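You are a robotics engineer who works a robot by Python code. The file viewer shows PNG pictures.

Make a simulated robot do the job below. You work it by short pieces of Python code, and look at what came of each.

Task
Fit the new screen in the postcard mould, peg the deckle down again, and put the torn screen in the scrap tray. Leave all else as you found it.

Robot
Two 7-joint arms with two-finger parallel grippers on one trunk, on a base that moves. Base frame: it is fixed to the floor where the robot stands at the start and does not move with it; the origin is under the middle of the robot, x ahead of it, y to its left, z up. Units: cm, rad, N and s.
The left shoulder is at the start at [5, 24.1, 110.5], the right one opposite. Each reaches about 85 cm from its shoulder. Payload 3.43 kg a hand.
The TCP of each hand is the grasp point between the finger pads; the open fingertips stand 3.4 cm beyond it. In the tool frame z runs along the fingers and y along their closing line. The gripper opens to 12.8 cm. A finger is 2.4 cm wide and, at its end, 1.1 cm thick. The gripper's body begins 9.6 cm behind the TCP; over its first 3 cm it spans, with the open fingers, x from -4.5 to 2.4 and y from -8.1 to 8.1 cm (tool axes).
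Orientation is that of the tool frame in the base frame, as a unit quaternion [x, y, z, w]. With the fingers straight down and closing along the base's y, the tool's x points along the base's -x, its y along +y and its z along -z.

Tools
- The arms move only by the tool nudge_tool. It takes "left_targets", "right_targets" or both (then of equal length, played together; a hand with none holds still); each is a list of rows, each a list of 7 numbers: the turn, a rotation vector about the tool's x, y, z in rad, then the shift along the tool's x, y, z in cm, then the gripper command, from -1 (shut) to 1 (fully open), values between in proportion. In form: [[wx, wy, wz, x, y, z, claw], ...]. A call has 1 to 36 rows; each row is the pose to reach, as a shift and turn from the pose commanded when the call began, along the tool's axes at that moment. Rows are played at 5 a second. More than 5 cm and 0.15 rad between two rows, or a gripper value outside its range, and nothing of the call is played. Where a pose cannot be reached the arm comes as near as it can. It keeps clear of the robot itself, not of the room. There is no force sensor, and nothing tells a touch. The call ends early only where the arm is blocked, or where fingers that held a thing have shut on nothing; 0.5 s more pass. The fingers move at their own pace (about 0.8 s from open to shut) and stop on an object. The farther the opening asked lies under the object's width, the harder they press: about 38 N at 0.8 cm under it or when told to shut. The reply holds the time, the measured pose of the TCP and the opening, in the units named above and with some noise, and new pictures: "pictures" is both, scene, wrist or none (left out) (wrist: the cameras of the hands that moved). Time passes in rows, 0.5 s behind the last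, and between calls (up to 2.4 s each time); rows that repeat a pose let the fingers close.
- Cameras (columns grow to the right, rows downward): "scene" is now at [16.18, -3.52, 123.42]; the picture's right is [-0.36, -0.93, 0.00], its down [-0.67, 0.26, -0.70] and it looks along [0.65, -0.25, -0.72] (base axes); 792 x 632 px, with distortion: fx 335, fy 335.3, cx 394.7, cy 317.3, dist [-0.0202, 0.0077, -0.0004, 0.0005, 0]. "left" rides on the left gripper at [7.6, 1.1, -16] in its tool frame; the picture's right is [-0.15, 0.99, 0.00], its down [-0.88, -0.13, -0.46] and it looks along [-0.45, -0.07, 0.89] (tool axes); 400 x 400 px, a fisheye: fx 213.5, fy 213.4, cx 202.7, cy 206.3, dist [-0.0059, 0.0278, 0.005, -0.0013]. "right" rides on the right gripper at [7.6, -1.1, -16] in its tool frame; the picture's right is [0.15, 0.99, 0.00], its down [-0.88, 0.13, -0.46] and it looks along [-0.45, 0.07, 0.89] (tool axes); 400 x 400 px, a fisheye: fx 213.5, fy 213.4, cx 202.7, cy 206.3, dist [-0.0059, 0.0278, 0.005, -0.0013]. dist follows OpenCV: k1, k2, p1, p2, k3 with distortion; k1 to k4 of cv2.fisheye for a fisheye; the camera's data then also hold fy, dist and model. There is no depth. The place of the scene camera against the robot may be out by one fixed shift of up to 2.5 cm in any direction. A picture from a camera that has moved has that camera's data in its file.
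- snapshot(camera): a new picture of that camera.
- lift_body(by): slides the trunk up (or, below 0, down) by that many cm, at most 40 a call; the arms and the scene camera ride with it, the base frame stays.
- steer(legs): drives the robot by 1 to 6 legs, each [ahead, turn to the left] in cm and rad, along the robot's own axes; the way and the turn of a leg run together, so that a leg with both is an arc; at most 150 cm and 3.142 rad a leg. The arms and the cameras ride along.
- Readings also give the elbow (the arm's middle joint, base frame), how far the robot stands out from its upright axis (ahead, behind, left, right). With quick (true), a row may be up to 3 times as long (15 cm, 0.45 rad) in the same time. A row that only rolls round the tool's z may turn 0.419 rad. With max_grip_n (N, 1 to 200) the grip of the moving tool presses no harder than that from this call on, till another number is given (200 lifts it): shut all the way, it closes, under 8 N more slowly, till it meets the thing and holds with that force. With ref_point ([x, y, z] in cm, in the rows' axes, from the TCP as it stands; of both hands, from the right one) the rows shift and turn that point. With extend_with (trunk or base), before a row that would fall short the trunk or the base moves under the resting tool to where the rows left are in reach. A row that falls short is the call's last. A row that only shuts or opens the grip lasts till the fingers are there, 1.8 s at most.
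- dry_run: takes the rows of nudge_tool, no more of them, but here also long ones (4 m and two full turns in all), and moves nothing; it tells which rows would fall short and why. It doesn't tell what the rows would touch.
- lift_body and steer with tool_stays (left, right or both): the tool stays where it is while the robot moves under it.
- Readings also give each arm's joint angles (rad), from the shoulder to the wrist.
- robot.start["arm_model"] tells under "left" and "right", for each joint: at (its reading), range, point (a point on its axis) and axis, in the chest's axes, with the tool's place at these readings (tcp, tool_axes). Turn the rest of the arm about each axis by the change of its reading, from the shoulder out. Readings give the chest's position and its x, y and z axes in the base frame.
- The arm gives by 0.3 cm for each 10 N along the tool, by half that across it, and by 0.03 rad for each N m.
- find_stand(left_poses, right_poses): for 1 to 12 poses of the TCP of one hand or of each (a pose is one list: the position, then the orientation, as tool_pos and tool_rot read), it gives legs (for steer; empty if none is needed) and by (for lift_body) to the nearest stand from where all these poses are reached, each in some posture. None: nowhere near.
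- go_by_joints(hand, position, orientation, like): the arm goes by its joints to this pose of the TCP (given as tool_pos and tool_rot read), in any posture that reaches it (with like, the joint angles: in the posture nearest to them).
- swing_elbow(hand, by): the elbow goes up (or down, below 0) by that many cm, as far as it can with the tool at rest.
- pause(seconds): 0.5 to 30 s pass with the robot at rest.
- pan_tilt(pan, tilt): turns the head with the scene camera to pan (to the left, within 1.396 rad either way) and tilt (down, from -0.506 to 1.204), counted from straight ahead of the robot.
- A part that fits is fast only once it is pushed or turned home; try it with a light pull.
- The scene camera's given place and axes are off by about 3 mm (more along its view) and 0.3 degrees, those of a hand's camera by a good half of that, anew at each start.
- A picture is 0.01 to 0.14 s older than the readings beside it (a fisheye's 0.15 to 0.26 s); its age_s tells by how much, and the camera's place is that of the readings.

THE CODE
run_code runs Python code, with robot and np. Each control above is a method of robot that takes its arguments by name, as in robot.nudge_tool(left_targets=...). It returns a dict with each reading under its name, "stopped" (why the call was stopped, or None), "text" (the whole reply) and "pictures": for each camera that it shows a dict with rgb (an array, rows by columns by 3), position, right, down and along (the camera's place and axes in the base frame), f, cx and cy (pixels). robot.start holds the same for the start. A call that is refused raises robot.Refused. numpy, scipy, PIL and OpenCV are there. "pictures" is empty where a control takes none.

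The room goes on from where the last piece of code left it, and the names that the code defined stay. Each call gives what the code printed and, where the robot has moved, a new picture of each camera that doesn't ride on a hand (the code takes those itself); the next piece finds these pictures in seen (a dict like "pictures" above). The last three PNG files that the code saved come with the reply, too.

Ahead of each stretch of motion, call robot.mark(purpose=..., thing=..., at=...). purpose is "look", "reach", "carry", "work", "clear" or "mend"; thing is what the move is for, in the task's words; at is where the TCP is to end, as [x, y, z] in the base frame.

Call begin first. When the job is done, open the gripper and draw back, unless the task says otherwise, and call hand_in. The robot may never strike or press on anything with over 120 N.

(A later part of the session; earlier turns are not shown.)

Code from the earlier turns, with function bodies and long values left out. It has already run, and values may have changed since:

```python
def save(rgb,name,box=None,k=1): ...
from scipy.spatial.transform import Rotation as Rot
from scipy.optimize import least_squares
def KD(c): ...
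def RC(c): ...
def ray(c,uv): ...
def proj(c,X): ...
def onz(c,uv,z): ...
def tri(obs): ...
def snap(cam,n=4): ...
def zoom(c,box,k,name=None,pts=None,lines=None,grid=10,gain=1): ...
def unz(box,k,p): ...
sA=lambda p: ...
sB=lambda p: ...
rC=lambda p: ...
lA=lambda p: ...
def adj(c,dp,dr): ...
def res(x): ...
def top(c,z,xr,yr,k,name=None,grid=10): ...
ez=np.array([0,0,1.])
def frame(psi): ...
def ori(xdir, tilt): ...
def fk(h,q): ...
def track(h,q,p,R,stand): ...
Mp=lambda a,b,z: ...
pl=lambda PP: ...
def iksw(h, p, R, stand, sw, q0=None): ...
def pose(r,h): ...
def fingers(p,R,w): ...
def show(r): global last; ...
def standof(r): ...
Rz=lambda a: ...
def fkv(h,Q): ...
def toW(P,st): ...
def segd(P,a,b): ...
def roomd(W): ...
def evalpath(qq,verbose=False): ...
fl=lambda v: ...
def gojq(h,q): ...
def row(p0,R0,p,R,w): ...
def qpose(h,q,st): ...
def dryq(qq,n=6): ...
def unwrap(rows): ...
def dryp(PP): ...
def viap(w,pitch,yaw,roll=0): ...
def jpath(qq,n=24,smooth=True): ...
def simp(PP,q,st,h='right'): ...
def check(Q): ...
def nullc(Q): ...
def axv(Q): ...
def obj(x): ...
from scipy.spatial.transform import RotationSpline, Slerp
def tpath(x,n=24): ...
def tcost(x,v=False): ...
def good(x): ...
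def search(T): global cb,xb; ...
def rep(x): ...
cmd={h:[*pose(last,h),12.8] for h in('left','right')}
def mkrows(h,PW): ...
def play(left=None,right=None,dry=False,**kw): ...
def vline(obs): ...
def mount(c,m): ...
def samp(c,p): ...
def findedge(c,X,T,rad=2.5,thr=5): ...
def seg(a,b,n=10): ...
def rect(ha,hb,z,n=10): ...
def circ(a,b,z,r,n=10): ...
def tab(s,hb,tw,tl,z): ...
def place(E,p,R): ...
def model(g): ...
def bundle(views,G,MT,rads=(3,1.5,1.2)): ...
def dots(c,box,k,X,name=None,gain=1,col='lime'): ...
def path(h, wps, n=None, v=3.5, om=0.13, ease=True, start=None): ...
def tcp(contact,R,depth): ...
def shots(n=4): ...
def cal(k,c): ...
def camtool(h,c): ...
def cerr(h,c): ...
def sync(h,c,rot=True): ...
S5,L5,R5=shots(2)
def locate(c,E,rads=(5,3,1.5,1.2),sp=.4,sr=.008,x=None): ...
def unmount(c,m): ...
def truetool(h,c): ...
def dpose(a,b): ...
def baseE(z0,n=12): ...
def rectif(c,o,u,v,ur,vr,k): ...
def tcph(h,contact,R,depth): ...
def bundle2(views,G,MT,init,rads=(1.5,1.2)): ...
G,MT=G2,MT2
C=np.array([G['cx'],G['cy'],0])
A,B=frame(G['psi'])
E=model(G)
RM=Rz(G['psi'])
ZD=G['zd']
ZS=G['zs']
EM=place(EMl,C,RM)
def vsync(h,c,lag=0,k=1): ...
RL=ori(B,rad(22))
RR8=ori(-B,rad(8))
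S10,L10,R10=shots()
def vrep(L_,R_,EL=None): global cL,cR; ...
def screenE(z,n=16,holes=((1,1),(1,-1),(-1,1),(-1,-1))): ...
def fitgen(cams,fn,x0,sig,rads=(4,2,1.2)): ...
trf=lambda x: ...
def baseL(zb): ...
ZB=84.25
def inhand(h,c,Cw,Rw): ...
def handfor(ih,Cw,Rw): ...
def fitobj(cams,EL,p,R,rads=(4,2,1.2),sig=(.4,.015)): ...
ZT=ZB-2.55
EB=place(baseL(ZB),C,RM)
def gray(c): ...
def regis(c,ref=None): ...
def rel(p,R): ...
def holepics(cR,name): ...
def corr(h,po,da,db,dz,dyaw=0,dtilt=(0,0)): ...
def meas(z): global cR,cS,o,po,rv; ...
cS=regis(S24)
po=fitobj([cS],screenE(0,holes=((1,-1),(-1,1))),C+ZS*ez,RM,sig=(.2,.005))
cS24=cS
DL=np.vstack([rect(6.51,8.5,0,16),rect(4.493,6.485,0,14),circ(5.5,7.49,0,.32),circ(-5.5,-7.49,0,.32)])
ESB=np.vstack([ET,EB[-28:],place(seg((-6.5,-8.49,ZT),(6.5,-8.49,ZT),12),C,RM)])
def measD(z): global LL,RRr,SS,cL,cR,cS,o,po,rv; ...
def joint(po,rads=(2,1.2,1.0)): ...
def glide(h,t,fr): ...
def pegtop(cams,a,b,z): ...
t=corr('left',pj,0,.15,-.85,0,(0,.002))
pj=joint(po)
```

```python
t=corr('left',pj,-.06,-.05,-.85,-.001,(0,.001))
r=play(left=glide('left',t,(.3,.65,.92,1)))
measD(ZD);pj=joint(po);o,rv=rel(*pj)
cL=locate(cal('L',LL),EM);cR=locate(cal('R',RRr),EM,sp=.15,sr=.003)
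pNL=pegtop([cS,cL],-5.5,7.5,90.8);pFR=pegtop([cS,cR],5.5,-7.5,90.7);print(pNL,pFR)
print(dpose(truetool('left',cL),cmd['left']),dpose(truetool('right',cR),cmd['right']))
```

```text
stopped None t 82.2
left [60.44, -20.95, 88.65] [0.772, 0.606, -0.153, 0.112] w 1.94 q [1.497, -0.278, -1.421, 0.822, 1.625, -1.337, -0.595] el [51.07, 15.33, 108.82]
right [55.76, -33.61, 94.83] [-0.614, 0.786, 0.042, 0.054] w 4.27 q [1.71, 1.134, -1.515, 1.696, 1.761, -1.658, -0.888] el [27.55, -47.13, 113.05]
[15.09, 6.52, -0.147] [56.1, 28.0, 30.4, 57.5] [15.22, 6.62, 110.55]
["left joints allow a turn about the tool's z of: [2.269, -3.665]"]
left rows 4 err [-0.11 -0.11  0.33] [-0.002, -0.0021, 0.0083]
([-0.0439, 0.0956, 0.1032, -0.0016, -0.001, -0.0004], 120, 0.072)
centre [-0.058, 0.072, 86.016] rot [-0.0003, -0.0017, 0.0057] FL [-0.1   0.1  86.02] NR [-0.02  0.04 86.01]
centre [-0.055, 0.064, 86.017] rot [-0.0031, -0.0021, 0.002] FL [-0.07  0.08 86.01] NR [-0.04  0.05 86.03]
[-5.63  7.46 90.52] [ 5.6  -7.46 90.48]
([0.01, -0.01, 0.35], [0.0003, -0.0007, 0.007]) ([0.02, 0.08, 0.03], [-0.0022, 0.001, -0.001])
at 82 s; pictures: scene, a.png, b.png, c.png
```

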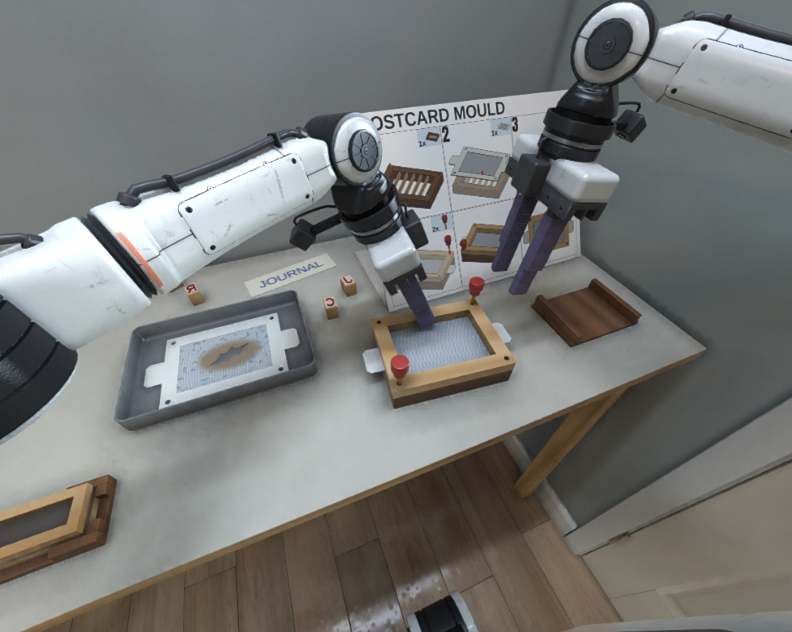

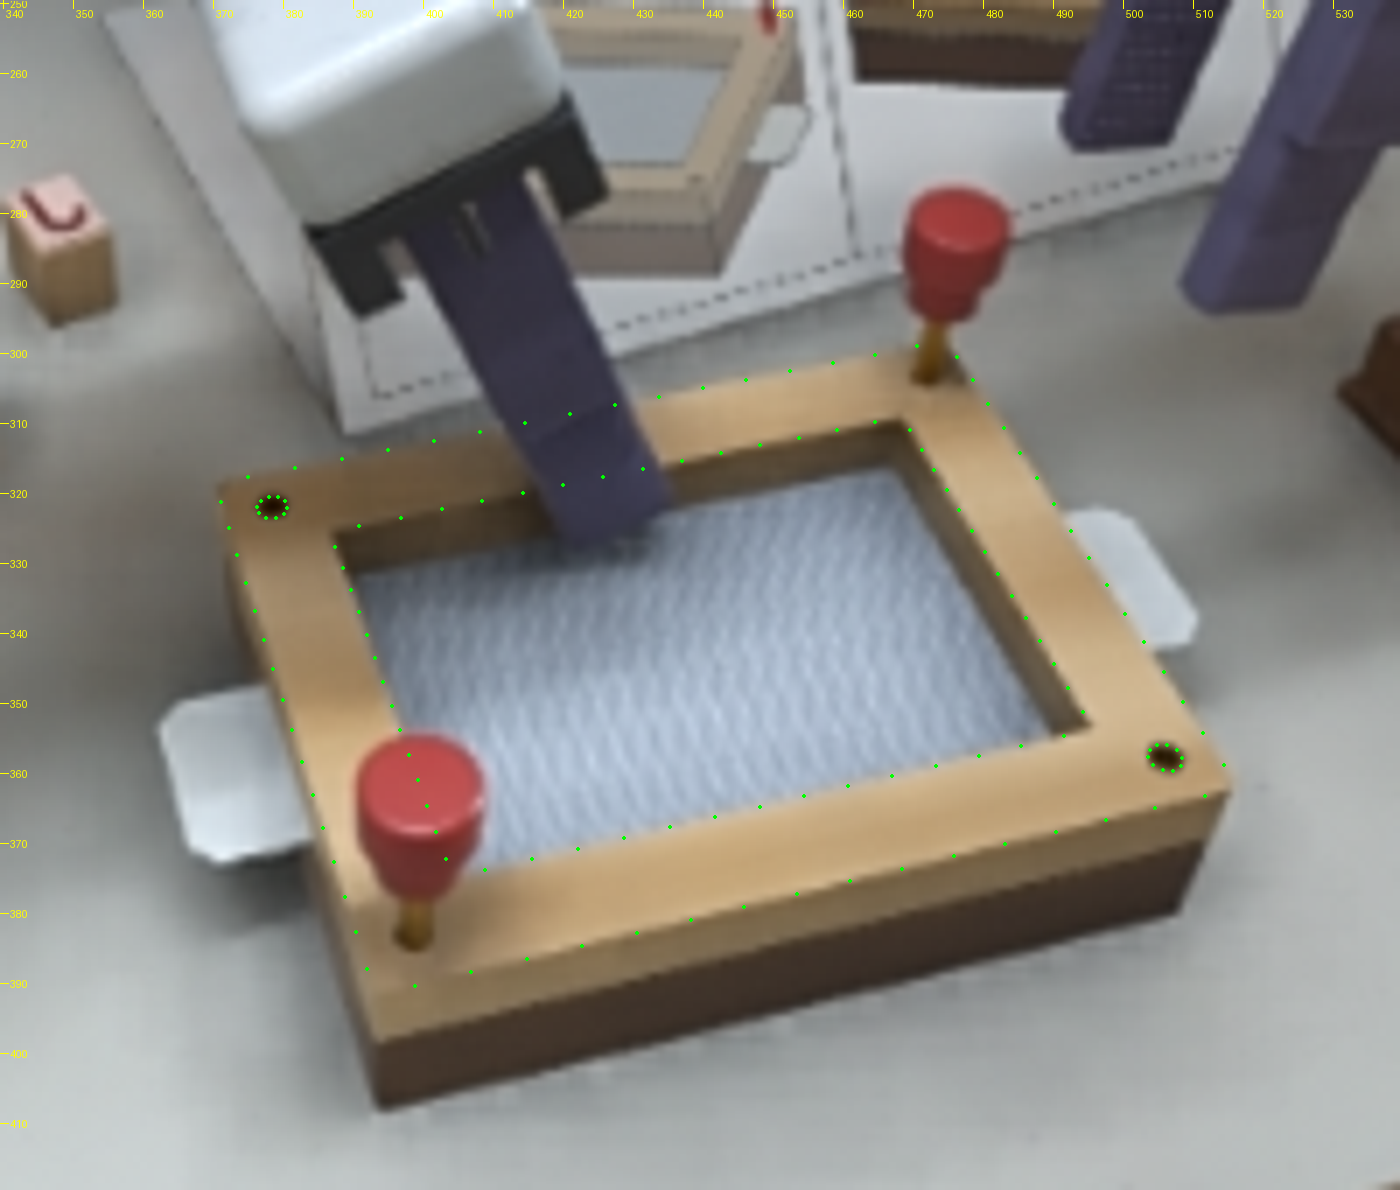

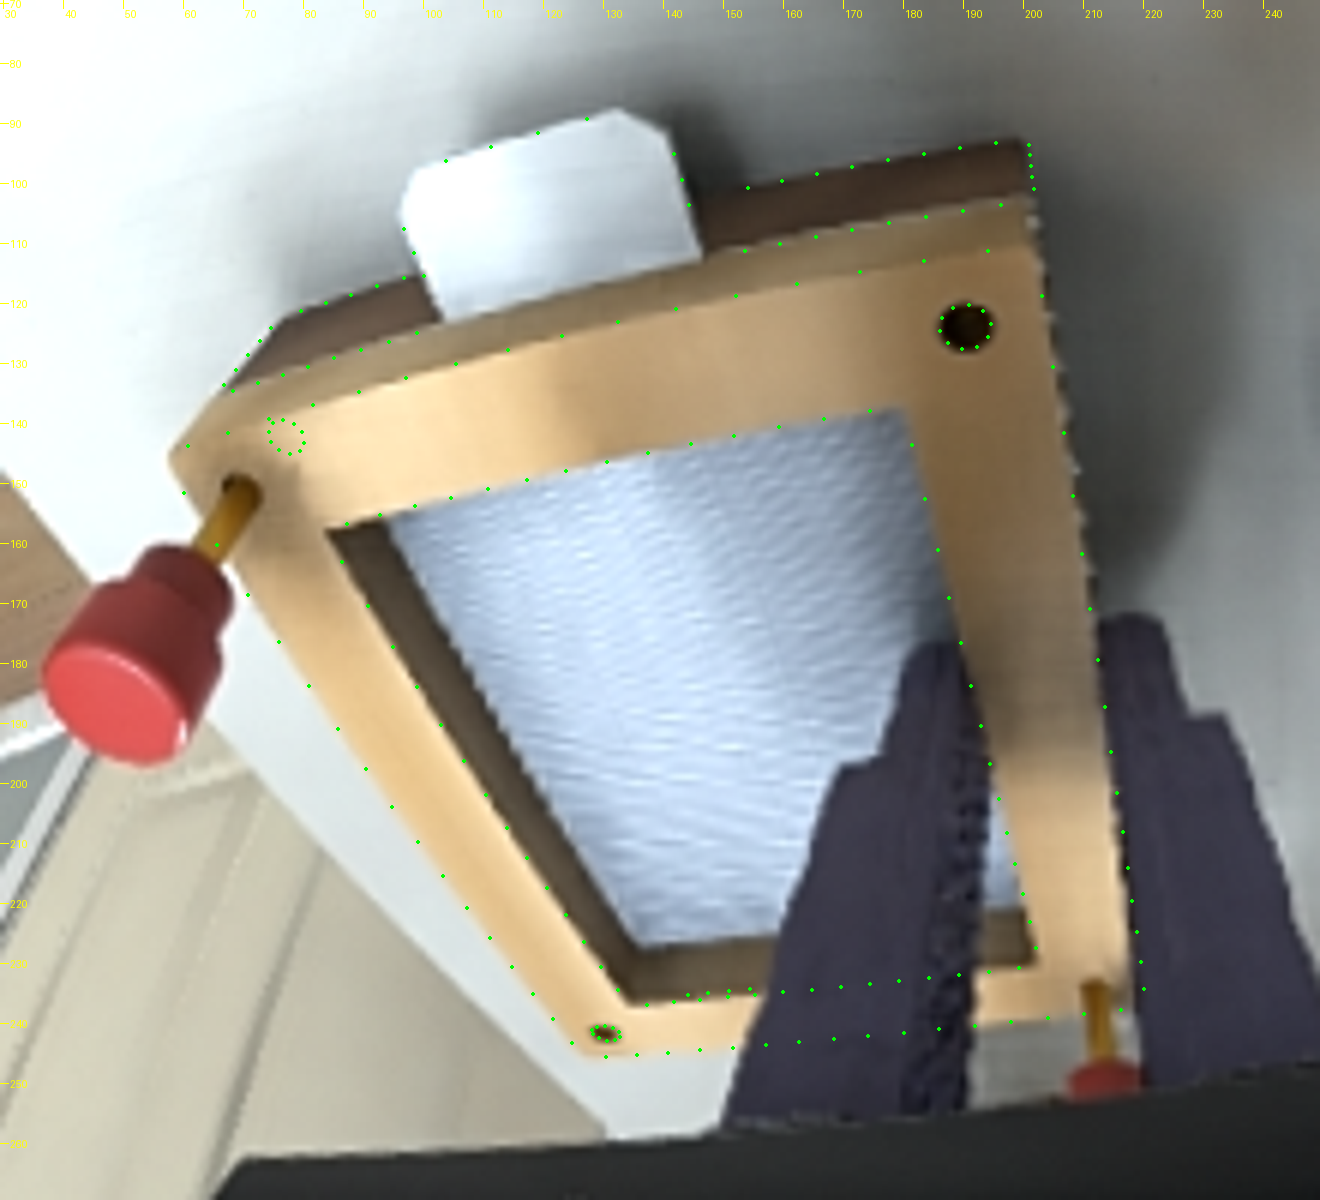

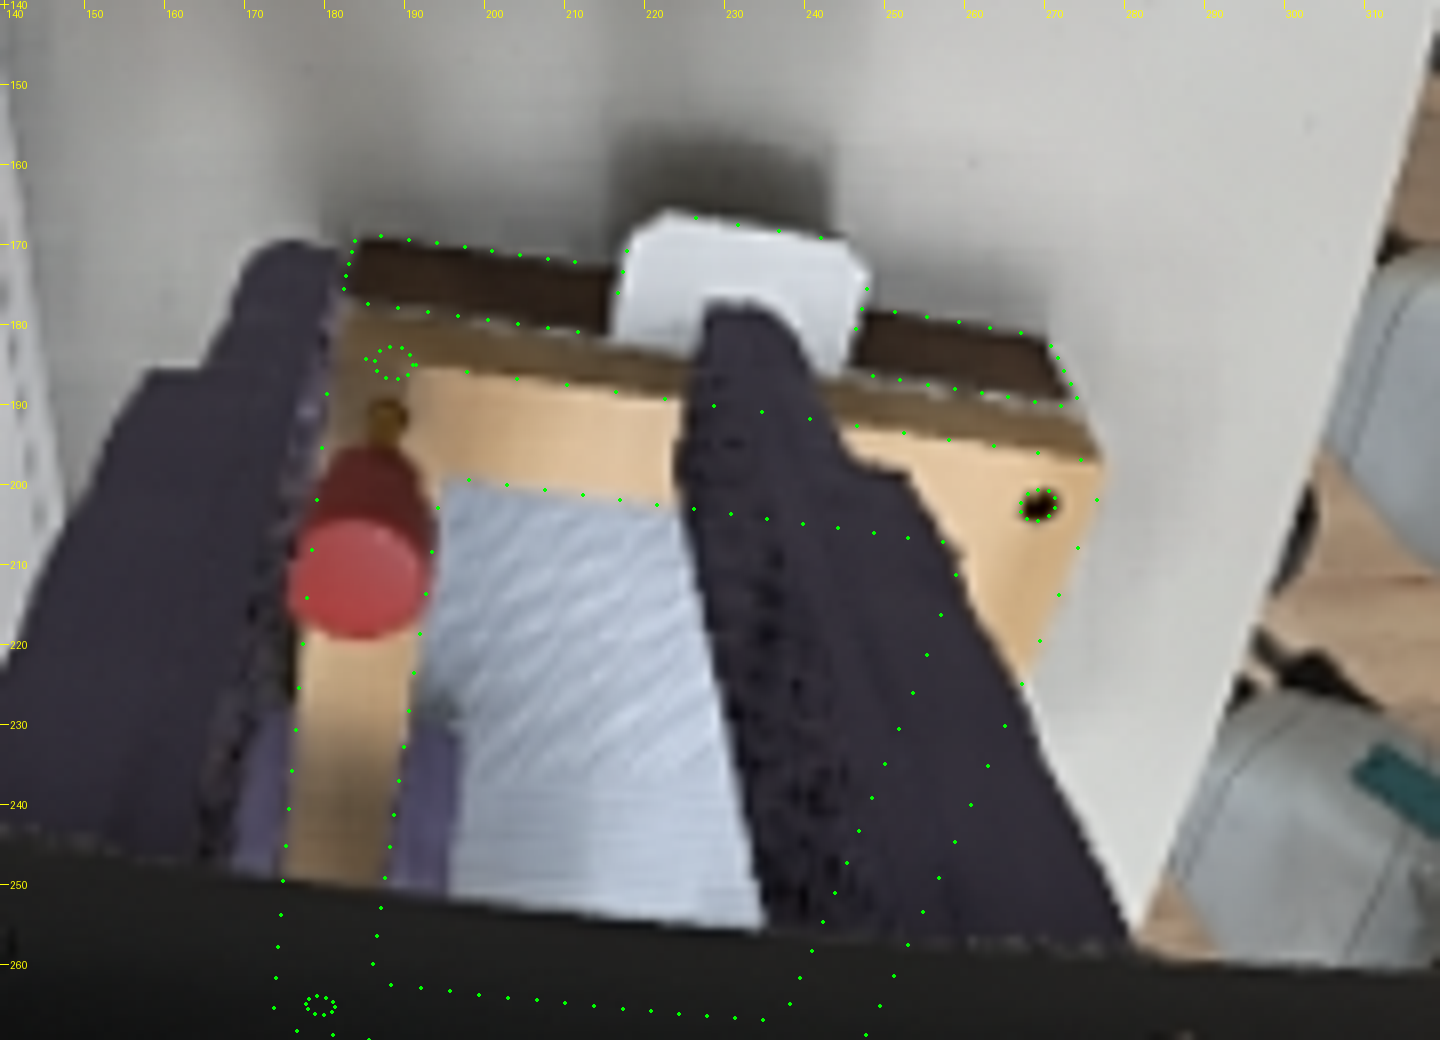

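```python
cmd['left'][0]=cmd['left'][0]+[0,0,.15];cmd['left'][1]=Rz(.005)*cmd['left'][1]
gL=tcph('left',Mp(-5.58,7.5,90.0),RL,1.05);gR=tcph('right',Mp(5.53,-7.45,89.97),RR8,1.15)
p,R_,_=cmd['left'];r0=tuple(cmd['right'])
robot.mark(purpose='reach',thing='both pegs',at=fl(gL))
Lp=[(p+.15*ez,R_,0),(p+.15*ez,R_,4.2),(p+.9*ez,R_,4.2)]
Lp+=path('left',[(p+3.3*ez-1*A,RL,4.4),(gL-5.2*B+.2*ez,RL,4.6),(gL,RL,4.2)],start=Lp[-1],n=11)+[(gL,RL,4.2)][:0]
Rp=[r0]*3+path('right',[(gR-3.4*B+.9*ez,RR8,4.4),(gR,RR8,4.2)],n=11)
r=play(left=Lp,right=Rp)
SS,LL,RRr=shots();vrep(LL,RRr,EM);cS=regis(SS,cS24)
pNL=pegtop([cS,cL],-5.6,7.5,90.5);pFR=pegtop([cS,cR],5.6,-7.5,90.5);print(pNL,pFR)
zoom(cS,(340,250,540,420),7,'a.png');zoom(LL,(150,130,290,250),7,'b.png',gain=1.5);zoom(RRr,(150,130,290,250),7,'c.png')
```

```text
stopped None t 85.7
left [51.4, -11.32, 92.59] [0.773, 0.604, -0.151, 0.118] w 4.22 q [1.552, 0.127, -1.422, 1.662, 1.618, -1.335, -0.14] el [55.01, 27.0, 110.21]
right [58.19, -29.85, 92.48] [-0.614, 0.786, 0.042, 0.054] w 4.27 q [1.696, 1.026, -1.566, 1.676, 1.747, -1.583, -0.815] el [30.6, -45.66, 112.59]
[15.09, 6.52, -0.147] [54.4, 28.0, 31.2, 55.8] [15.23, 6.7, 110.24]
["left joints allow a turn about the tool's z of: [2.793, -3.142]", "right joints allow a turn about the tool's z of: [3.84, -2.094]"]
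left rows 14 err [0.06 0.17 0.32] [-0.0018, 0.0004, -0.0007]
right rows 14 err [-0.02  0.05  0.08] [-0.0027, 0.0004, -0.001]
L ([-0.2178, -0.328, -0.2378, -0.0042, -0.0006, -0.0], 105, 160) ([-0.1, -0.1, 0.01], [-0.0057, -0.0005, -0.0022])
R ([-0.2097, -0.1627, -0.079, 0.0038, -0.0028, -0.007], 64, 160) ([-0.08, -0.14, -0.07], [0.0006, -0.0014, -0.0063])
[-5.58  7.5  90.55] [ 5.58 -7.5  90.5 ]
at 86 s; pictures: scene, a.png, b.png, c.png
```

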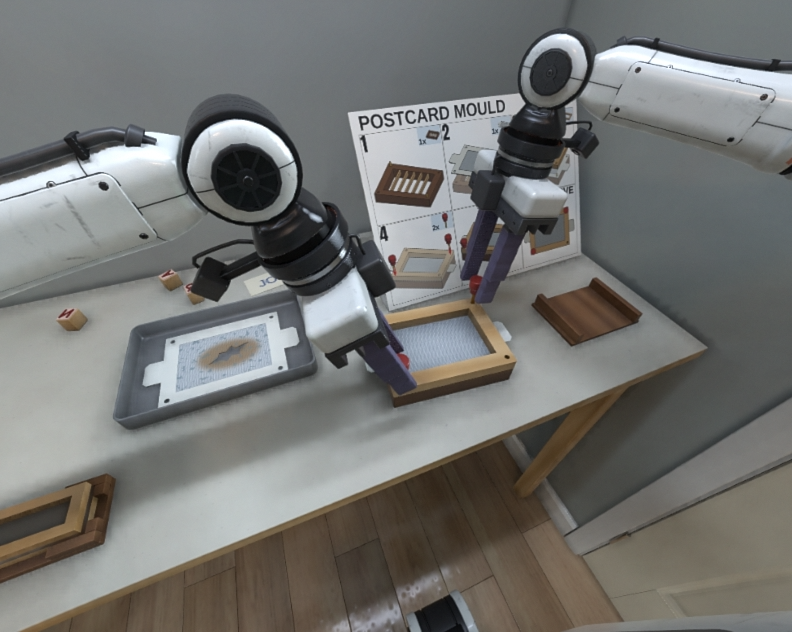

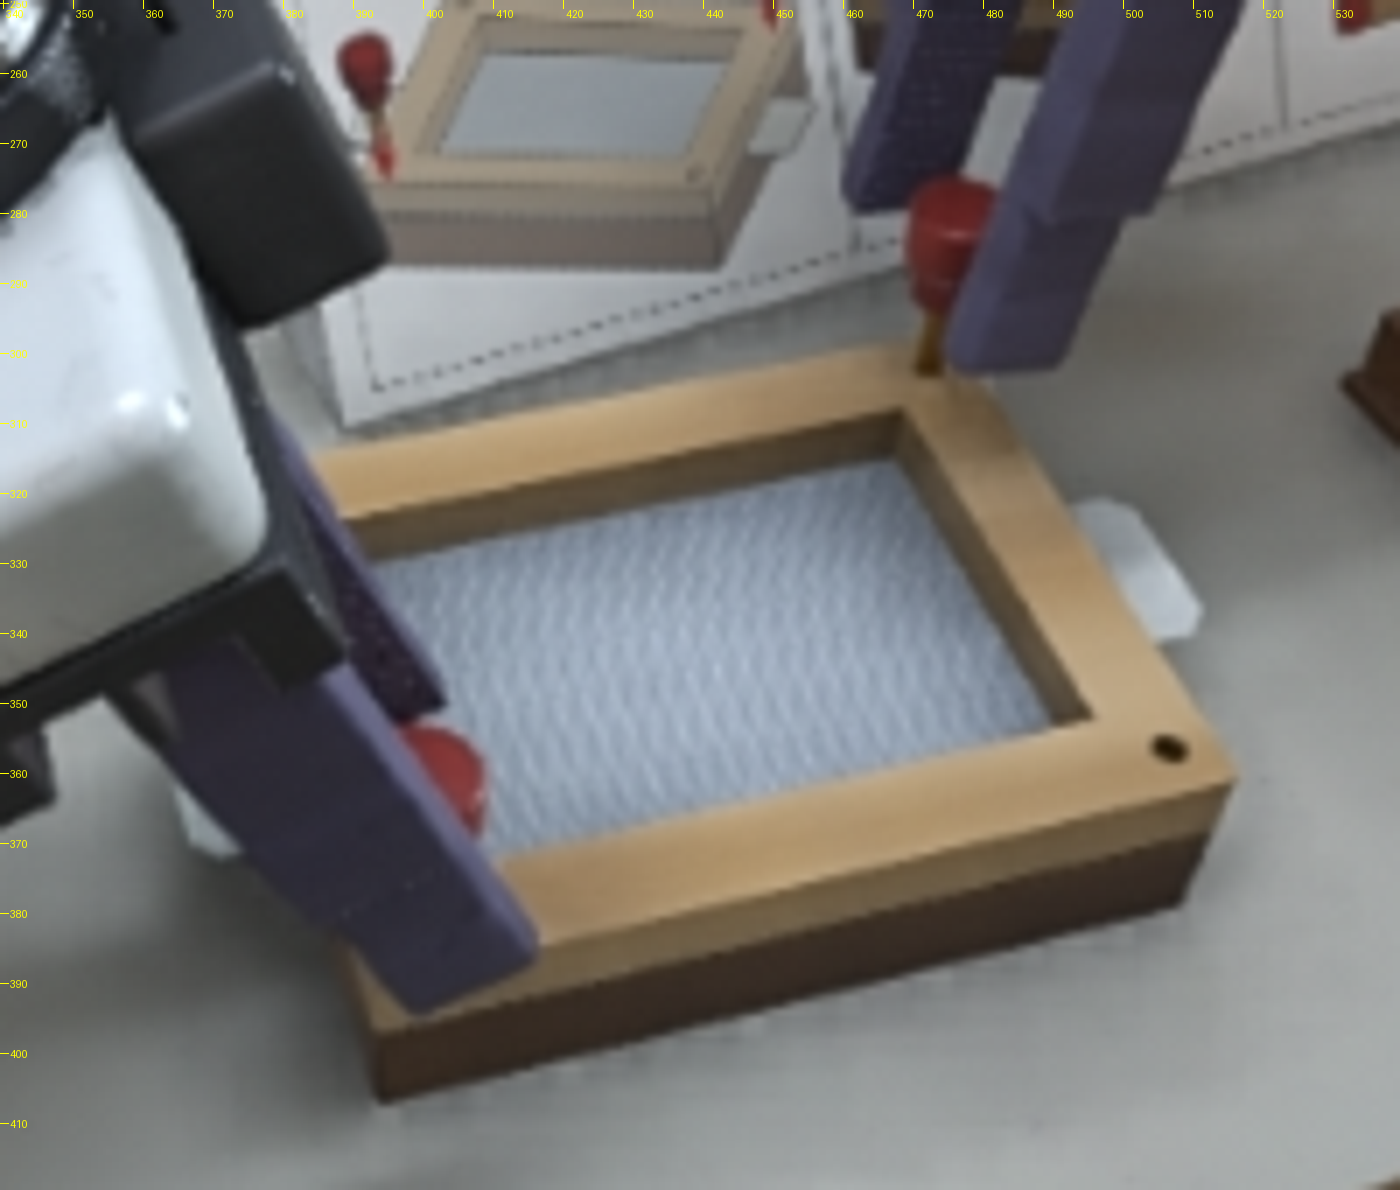

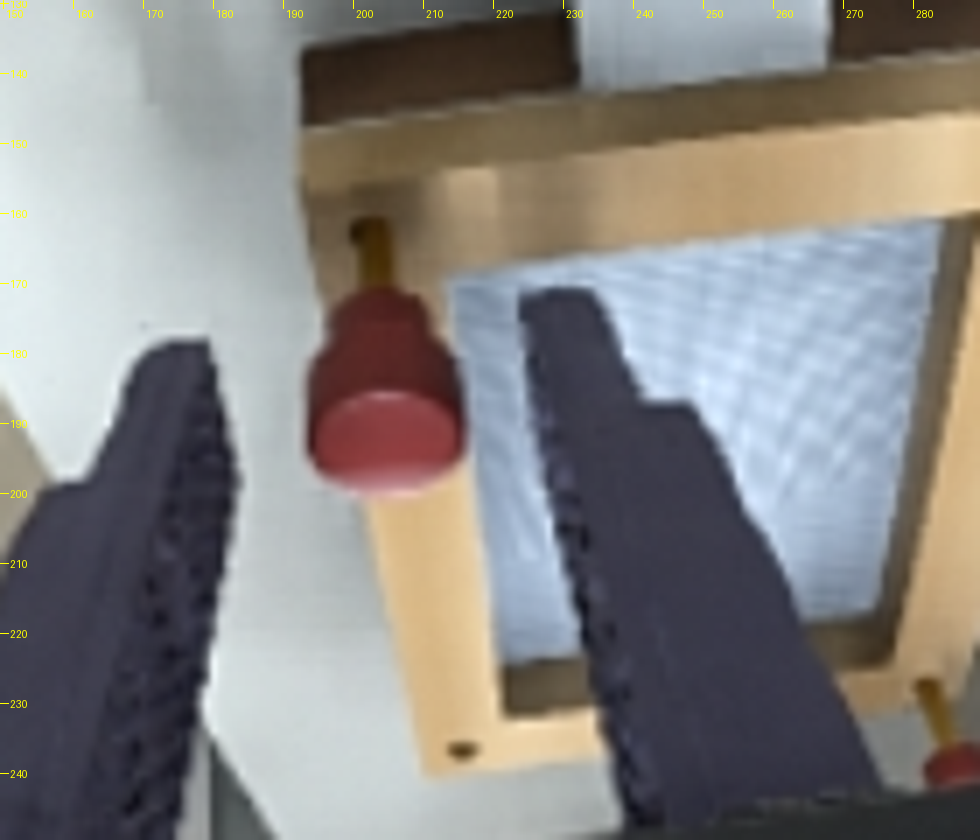

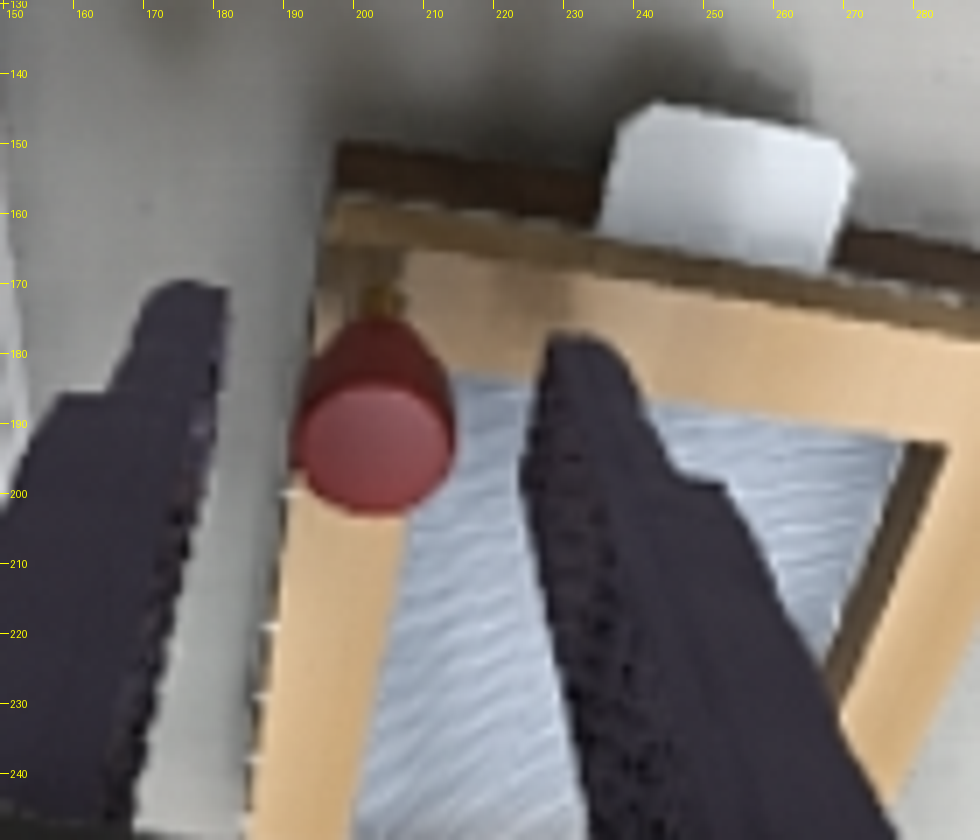

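```python
gL=gL+.1*A
robot.mark(purpose='work',thing='both pegs',at=fl(gL-2.15*ez))
zs=(0,.2,.65,1.15,1.65,2.1,2.45,2.7,2.8)
r=play(left=[(gL,RL,4.2),(gL,RL,0)],right=[(gR,RR8,4.2),(gR,RR8,0)])
Lg,Rg=snap('left'),snap('right')
if not r['stopped'] and 1.7<r['left_width']<2.3 and 1.7<r['right_width']<2.3:
    r=play(left=[(gL-z*ez,RL,0) for z in zs[1:]],right=[(gR-z*ez,RR8,0) for z in zs[1:]])
SS,LL,RRr=shots();vrep(LL,RRr,EM);cS=regis(SS,cS24)
pegpts=place(np.vstack([circ(5.5*s,-7.49*s,G['zp'],1.06,20) for s in(1,-1)]),C,RM)[:,:3]
dots(cS,(340,250,540,420),7,E[:140,:3],'a.png');dots(cL,(150,130,310,260),7,pegpts,'b.png',gain=1.5);dots(cR,(150,130,310,260),7,pegpts,'c.png')
```

```text
stopped None t 86.9
left [51.33, -11.29, 92.37] [0.773, 0.604, -0.151, 0.118] w 2.0 q [1.552, 0.122, -1.422, 1.655, 1.618, -1.337, -0.141] el [54.81, 27.11, 110.28]
right [58.14, -29.83, 92.48] [-0.614, 0.786, 0.042, 0.054] w 2.02 q [1.696, 1.028, -1.564, 1.677, 1.747, -1.583, -0.813] el [30.6, -45.66, 112.59]
[15.09, 6.52, -0.147] [54.3, 28.0, 31.1, 55.8] [15.24, 6.69, 110.24]
["left joints allow a turn about the tool's z of: [2.793, -3.142]", "right joints allow a turn about the tool's z of: [3.84, -2.094]"]
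left rows 2 err [-0.11  0.23  0.1 ] [-0.0018, 0.0004, -0.0007]
right rows 2 err [-0.07  0.07  0.08] [-0.0027, 0.0004, -0.001]
stopped None t 88.7
left [51.45, -11.52, 90.29] [0.773, 0.604, -0.151, 0.122] w 1.99 q [1.51, 0.124, -1.45, 1.658, 1.569, -1.3, -0.145] el [54.86, 27.11, 108.4]
right [58.17, -29.84, 90.27] [-0.614, 0.786, 0.041, 0.054] w 2.02 q [1.649, 1.031, -1.573, 1.684, 1.716, -1.536, -0.819] el [30.51, -45.83, 111.54]
[15.09, 6.51, -0.147] [54.3, 28.0, 31.1, 55.8] [15.12, 6.68, 110.2]
["left joints allow a turn about the tool's z of: [2.793, -3.142]", "right joints allow a turn about the tool's z of: [3.84, -2.094]"]
left rows 8 err [ 0.01 -0.    0.82] [-0.008, -0.0044, 0.0005]
right rows 8 err [-0.04  0.06  0.67] [-0.0042, -0.0009, -0.0011]
L ([0.1562, -0.0805, -0.0092, 0.0042, 0.0071, -0.0021], 97, 160) ([0.06, 0.03, 0.7], [-0.0042, 0.0017, -0.0035])
R ([-0.021, -0.0079, -0.0349, 0.0033, 0.0007, -0.0049], 65, 160) ([-0.03, 0.03, 0.6], [-0.0011, -0.0025, -0.0045])
at 89 s; pictures: scene, a.png, b.png, c.png
```

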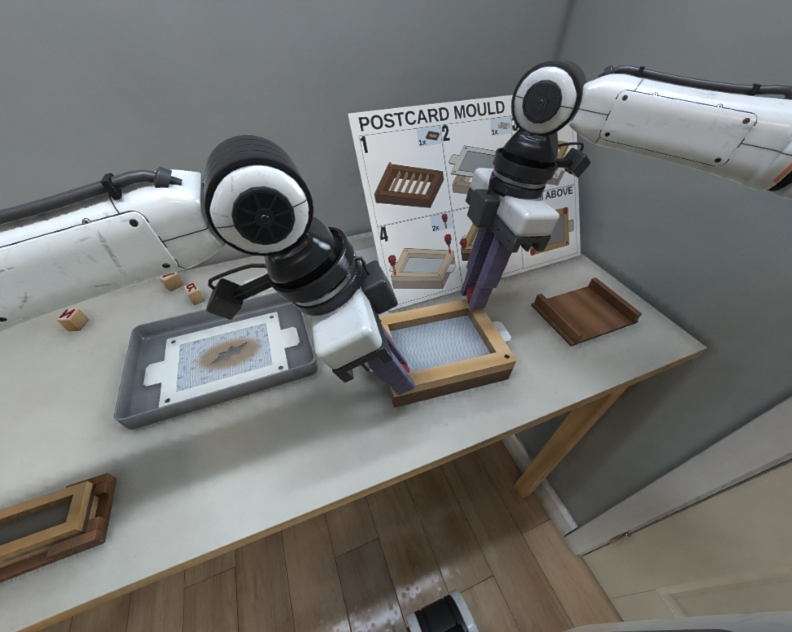

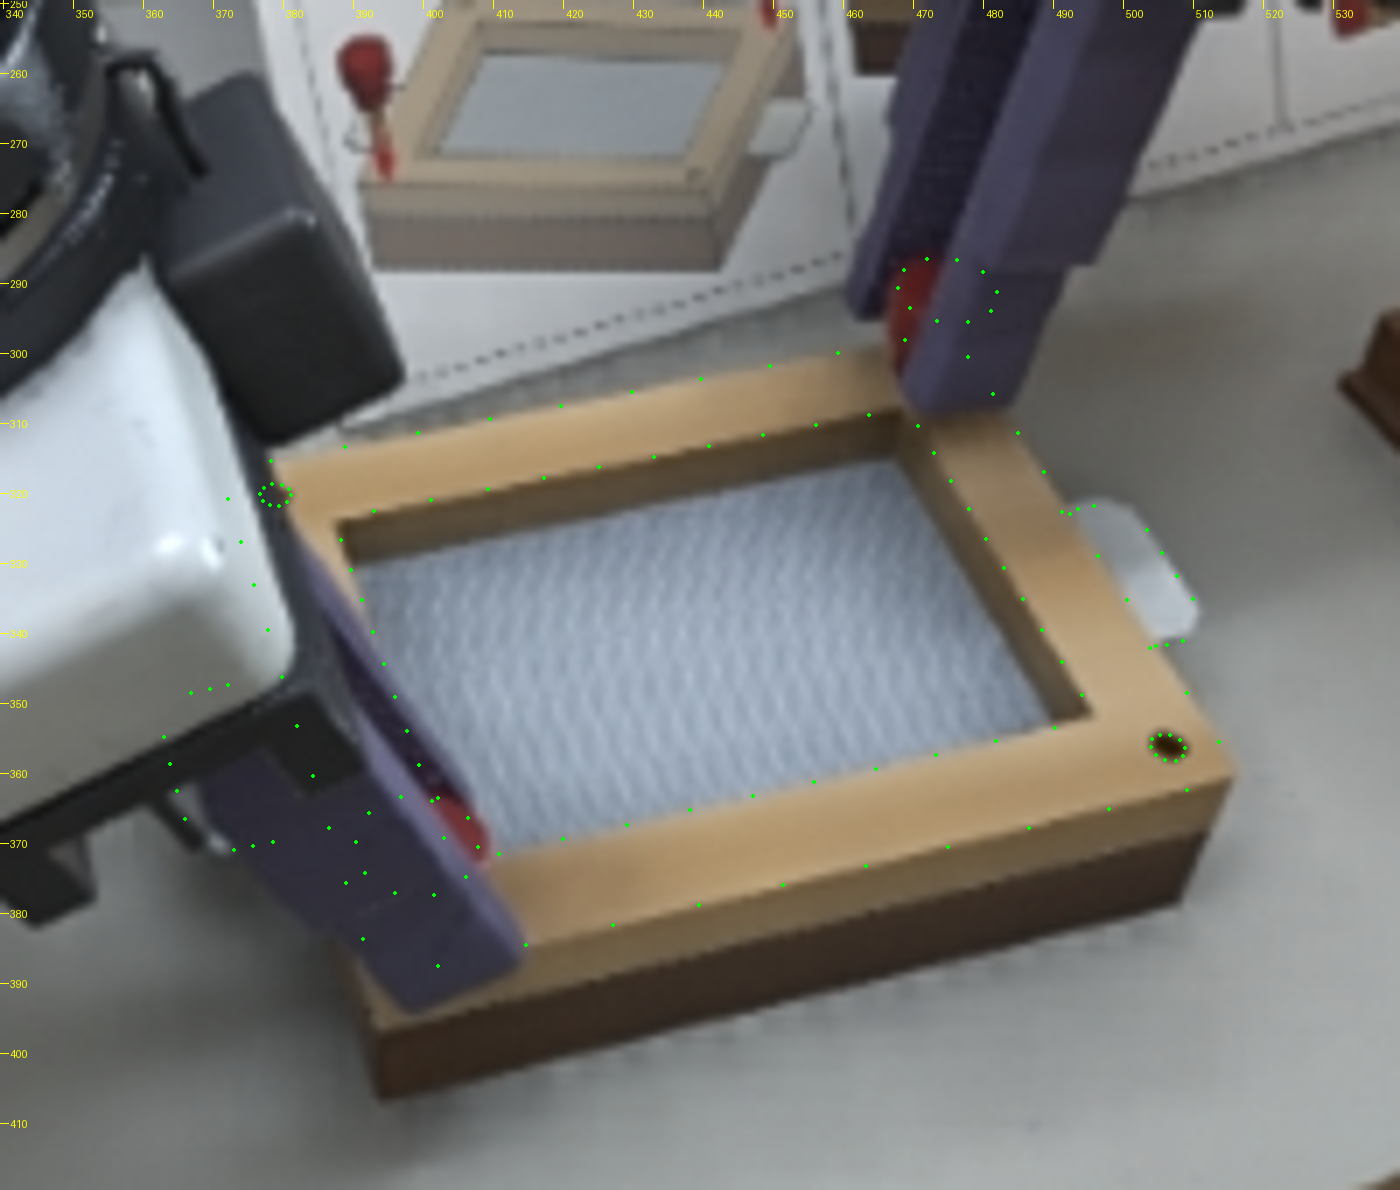

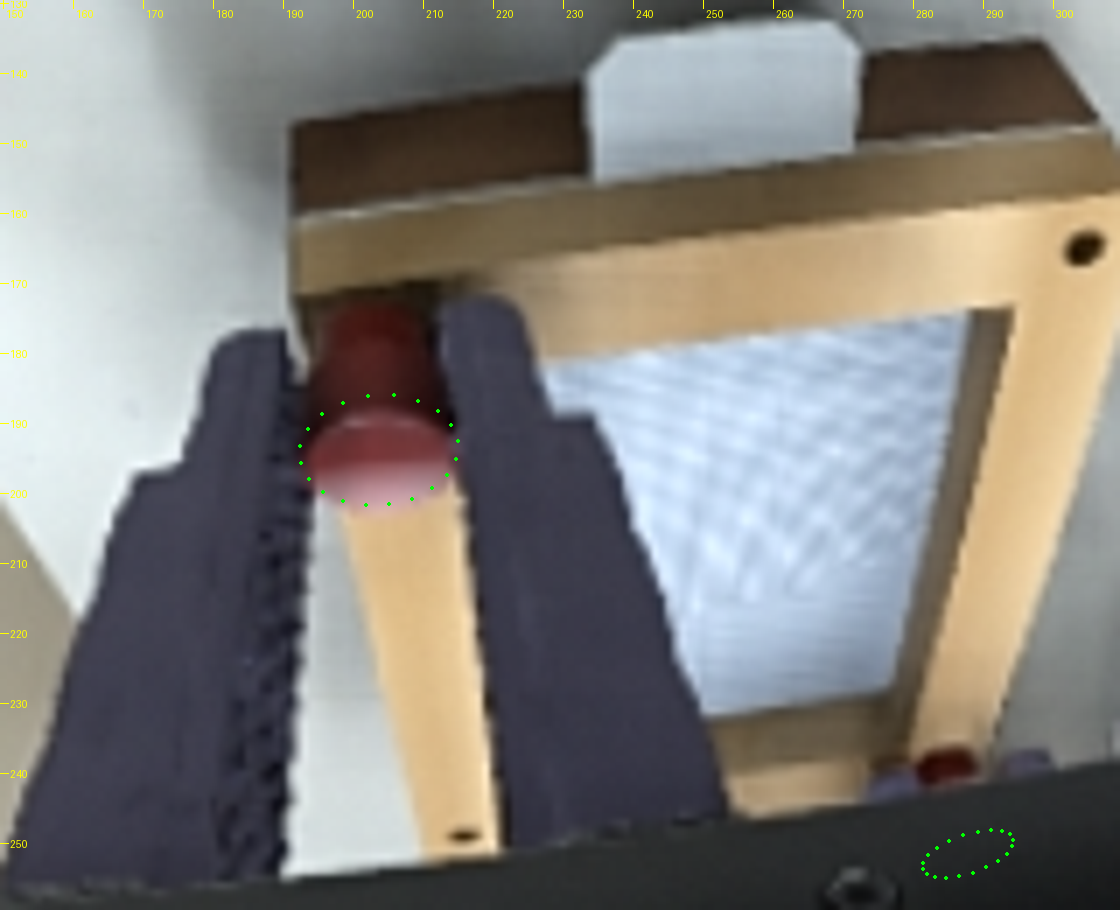

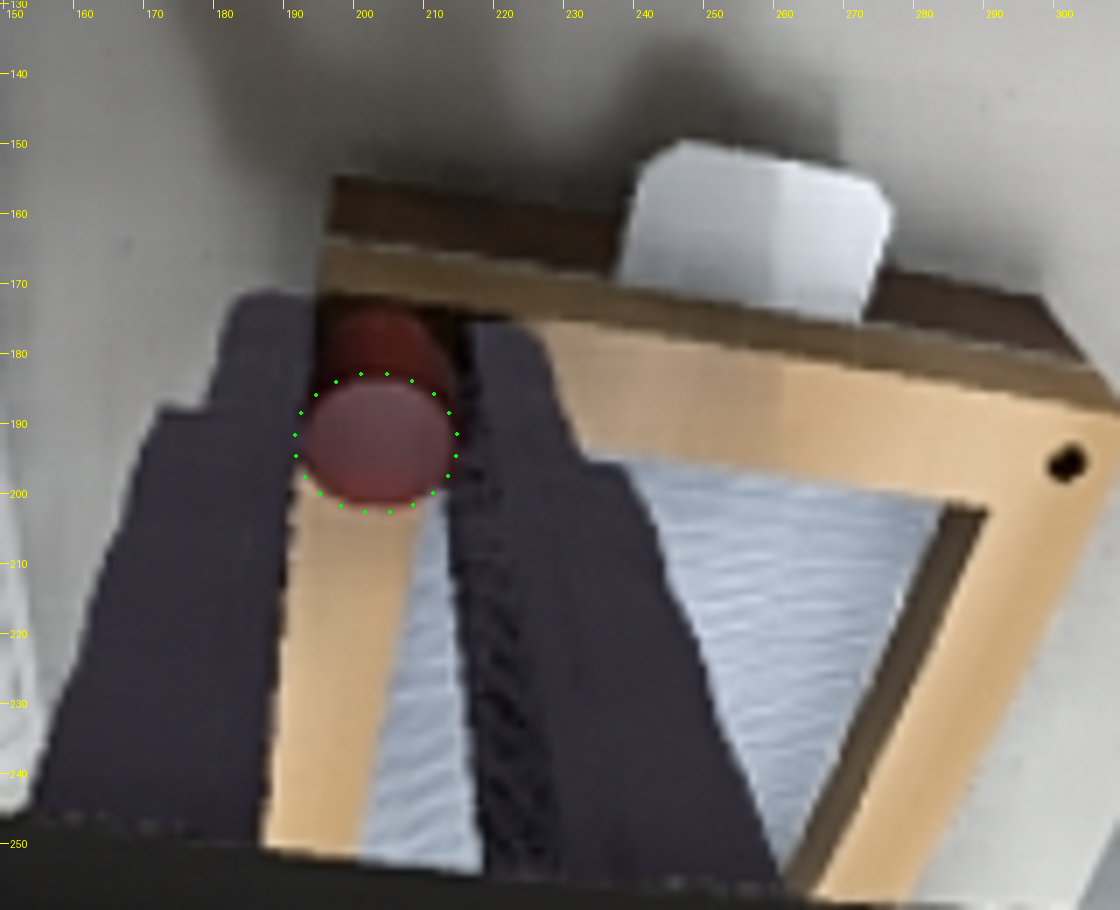

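```python
Sp,Lp_,Rp_,cSp=SS,LL,RRr,cS
c5=locate(cal('L',L5),EM);c10=locate(cal('R',R10),EM)
save(np.vstack([np.hstack([np.array(dots(c,(175,155,235,210),11,pegpts,gain=g)) for c in cc]) for cc,g in(((c5,cL),2.5),((c10,cR),2))]),'c.png')
robot.mark(purpose='work',thing='both pegs, light pull',at=fl(gL-1.7*ez))
zs=(2.45,2.1,1.85,1.72,1.7)
r=play(left=[(gL-z*ez,RL,0) for z in zs],right=[(gR-z*ez,RR8,0) for z in zs])
SS,LL,RRr=shots();cS=regis(SS,cSp);print(cS['fit'])
rel(*fitobj([cS],DL,C+(ZD+.3)*ez,RM,sig=(.3,.01)))
cL2=locate(cal('L',LL),EM+[0,0,.4,0,0,0]);cR2=locate(cal('R',RRr),EM+[0,0,.4,0,0,0])
save(np.vstack([np.hstack([np.array(zoom(c,(165,130,315,215),5,gain=g)) for c in cc]) for cc,g in(((Lp_,LL),1.8),((Rp_,RRr),1.4))]),'b.png')
dots(cS,(340,250,540,420),7,np.vstack([E[:140,:3],EB[-28:,:3]]),'a.png')
```

```text
stopped None t 89.9
left [51.25, -11.59, 90.77] [0.774, 0.603, -0.153, 0.119] w 1.99 q [1.517, 0.122, -1.442, 1.66, 1.581, -1.312, -0.141] el [54.68, 26.85, 108.52]
right [58.28, -29.95, 90.69] [-0.614, 0.786, 0.043, 0.054] w 2.02 q [1.655, 1.03, -1.564, 1.681, 1.726, -1.55, -0.819] el [30.31, -45.93, 111.59]
[15.09, 6.52, -0.147] [54.5, 28.0, 30.9, 55.9] [15.28, 6.56, 110.32]
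["left joints allow a turn about the tool's z of: [2.793, -3.142]", "right joints allow a turn about the tool's z of: [3.84, -2.094]"]
left rows 5 err [-0.19 -0.07  0.2 ] [-0.0058, 0.0018, -0.0036]
right rows 5 err [ 0.07 -0.05 -0.01] [-0.0011, 0.0016, -0.0009]
([0.1551, -0.1143, -0.0624, 0.0013, 0.0018, 0.0001], 108, 0.083)
centre [-0.258, 0.177, 86.625] rot [-0.0058, 0.0011, 0.0136] FL [-0.36  0.25 86.58] NR [-0.16  0.1  86.68]
at 90 s; pictures: scene, c.png, b.png, a.png
```

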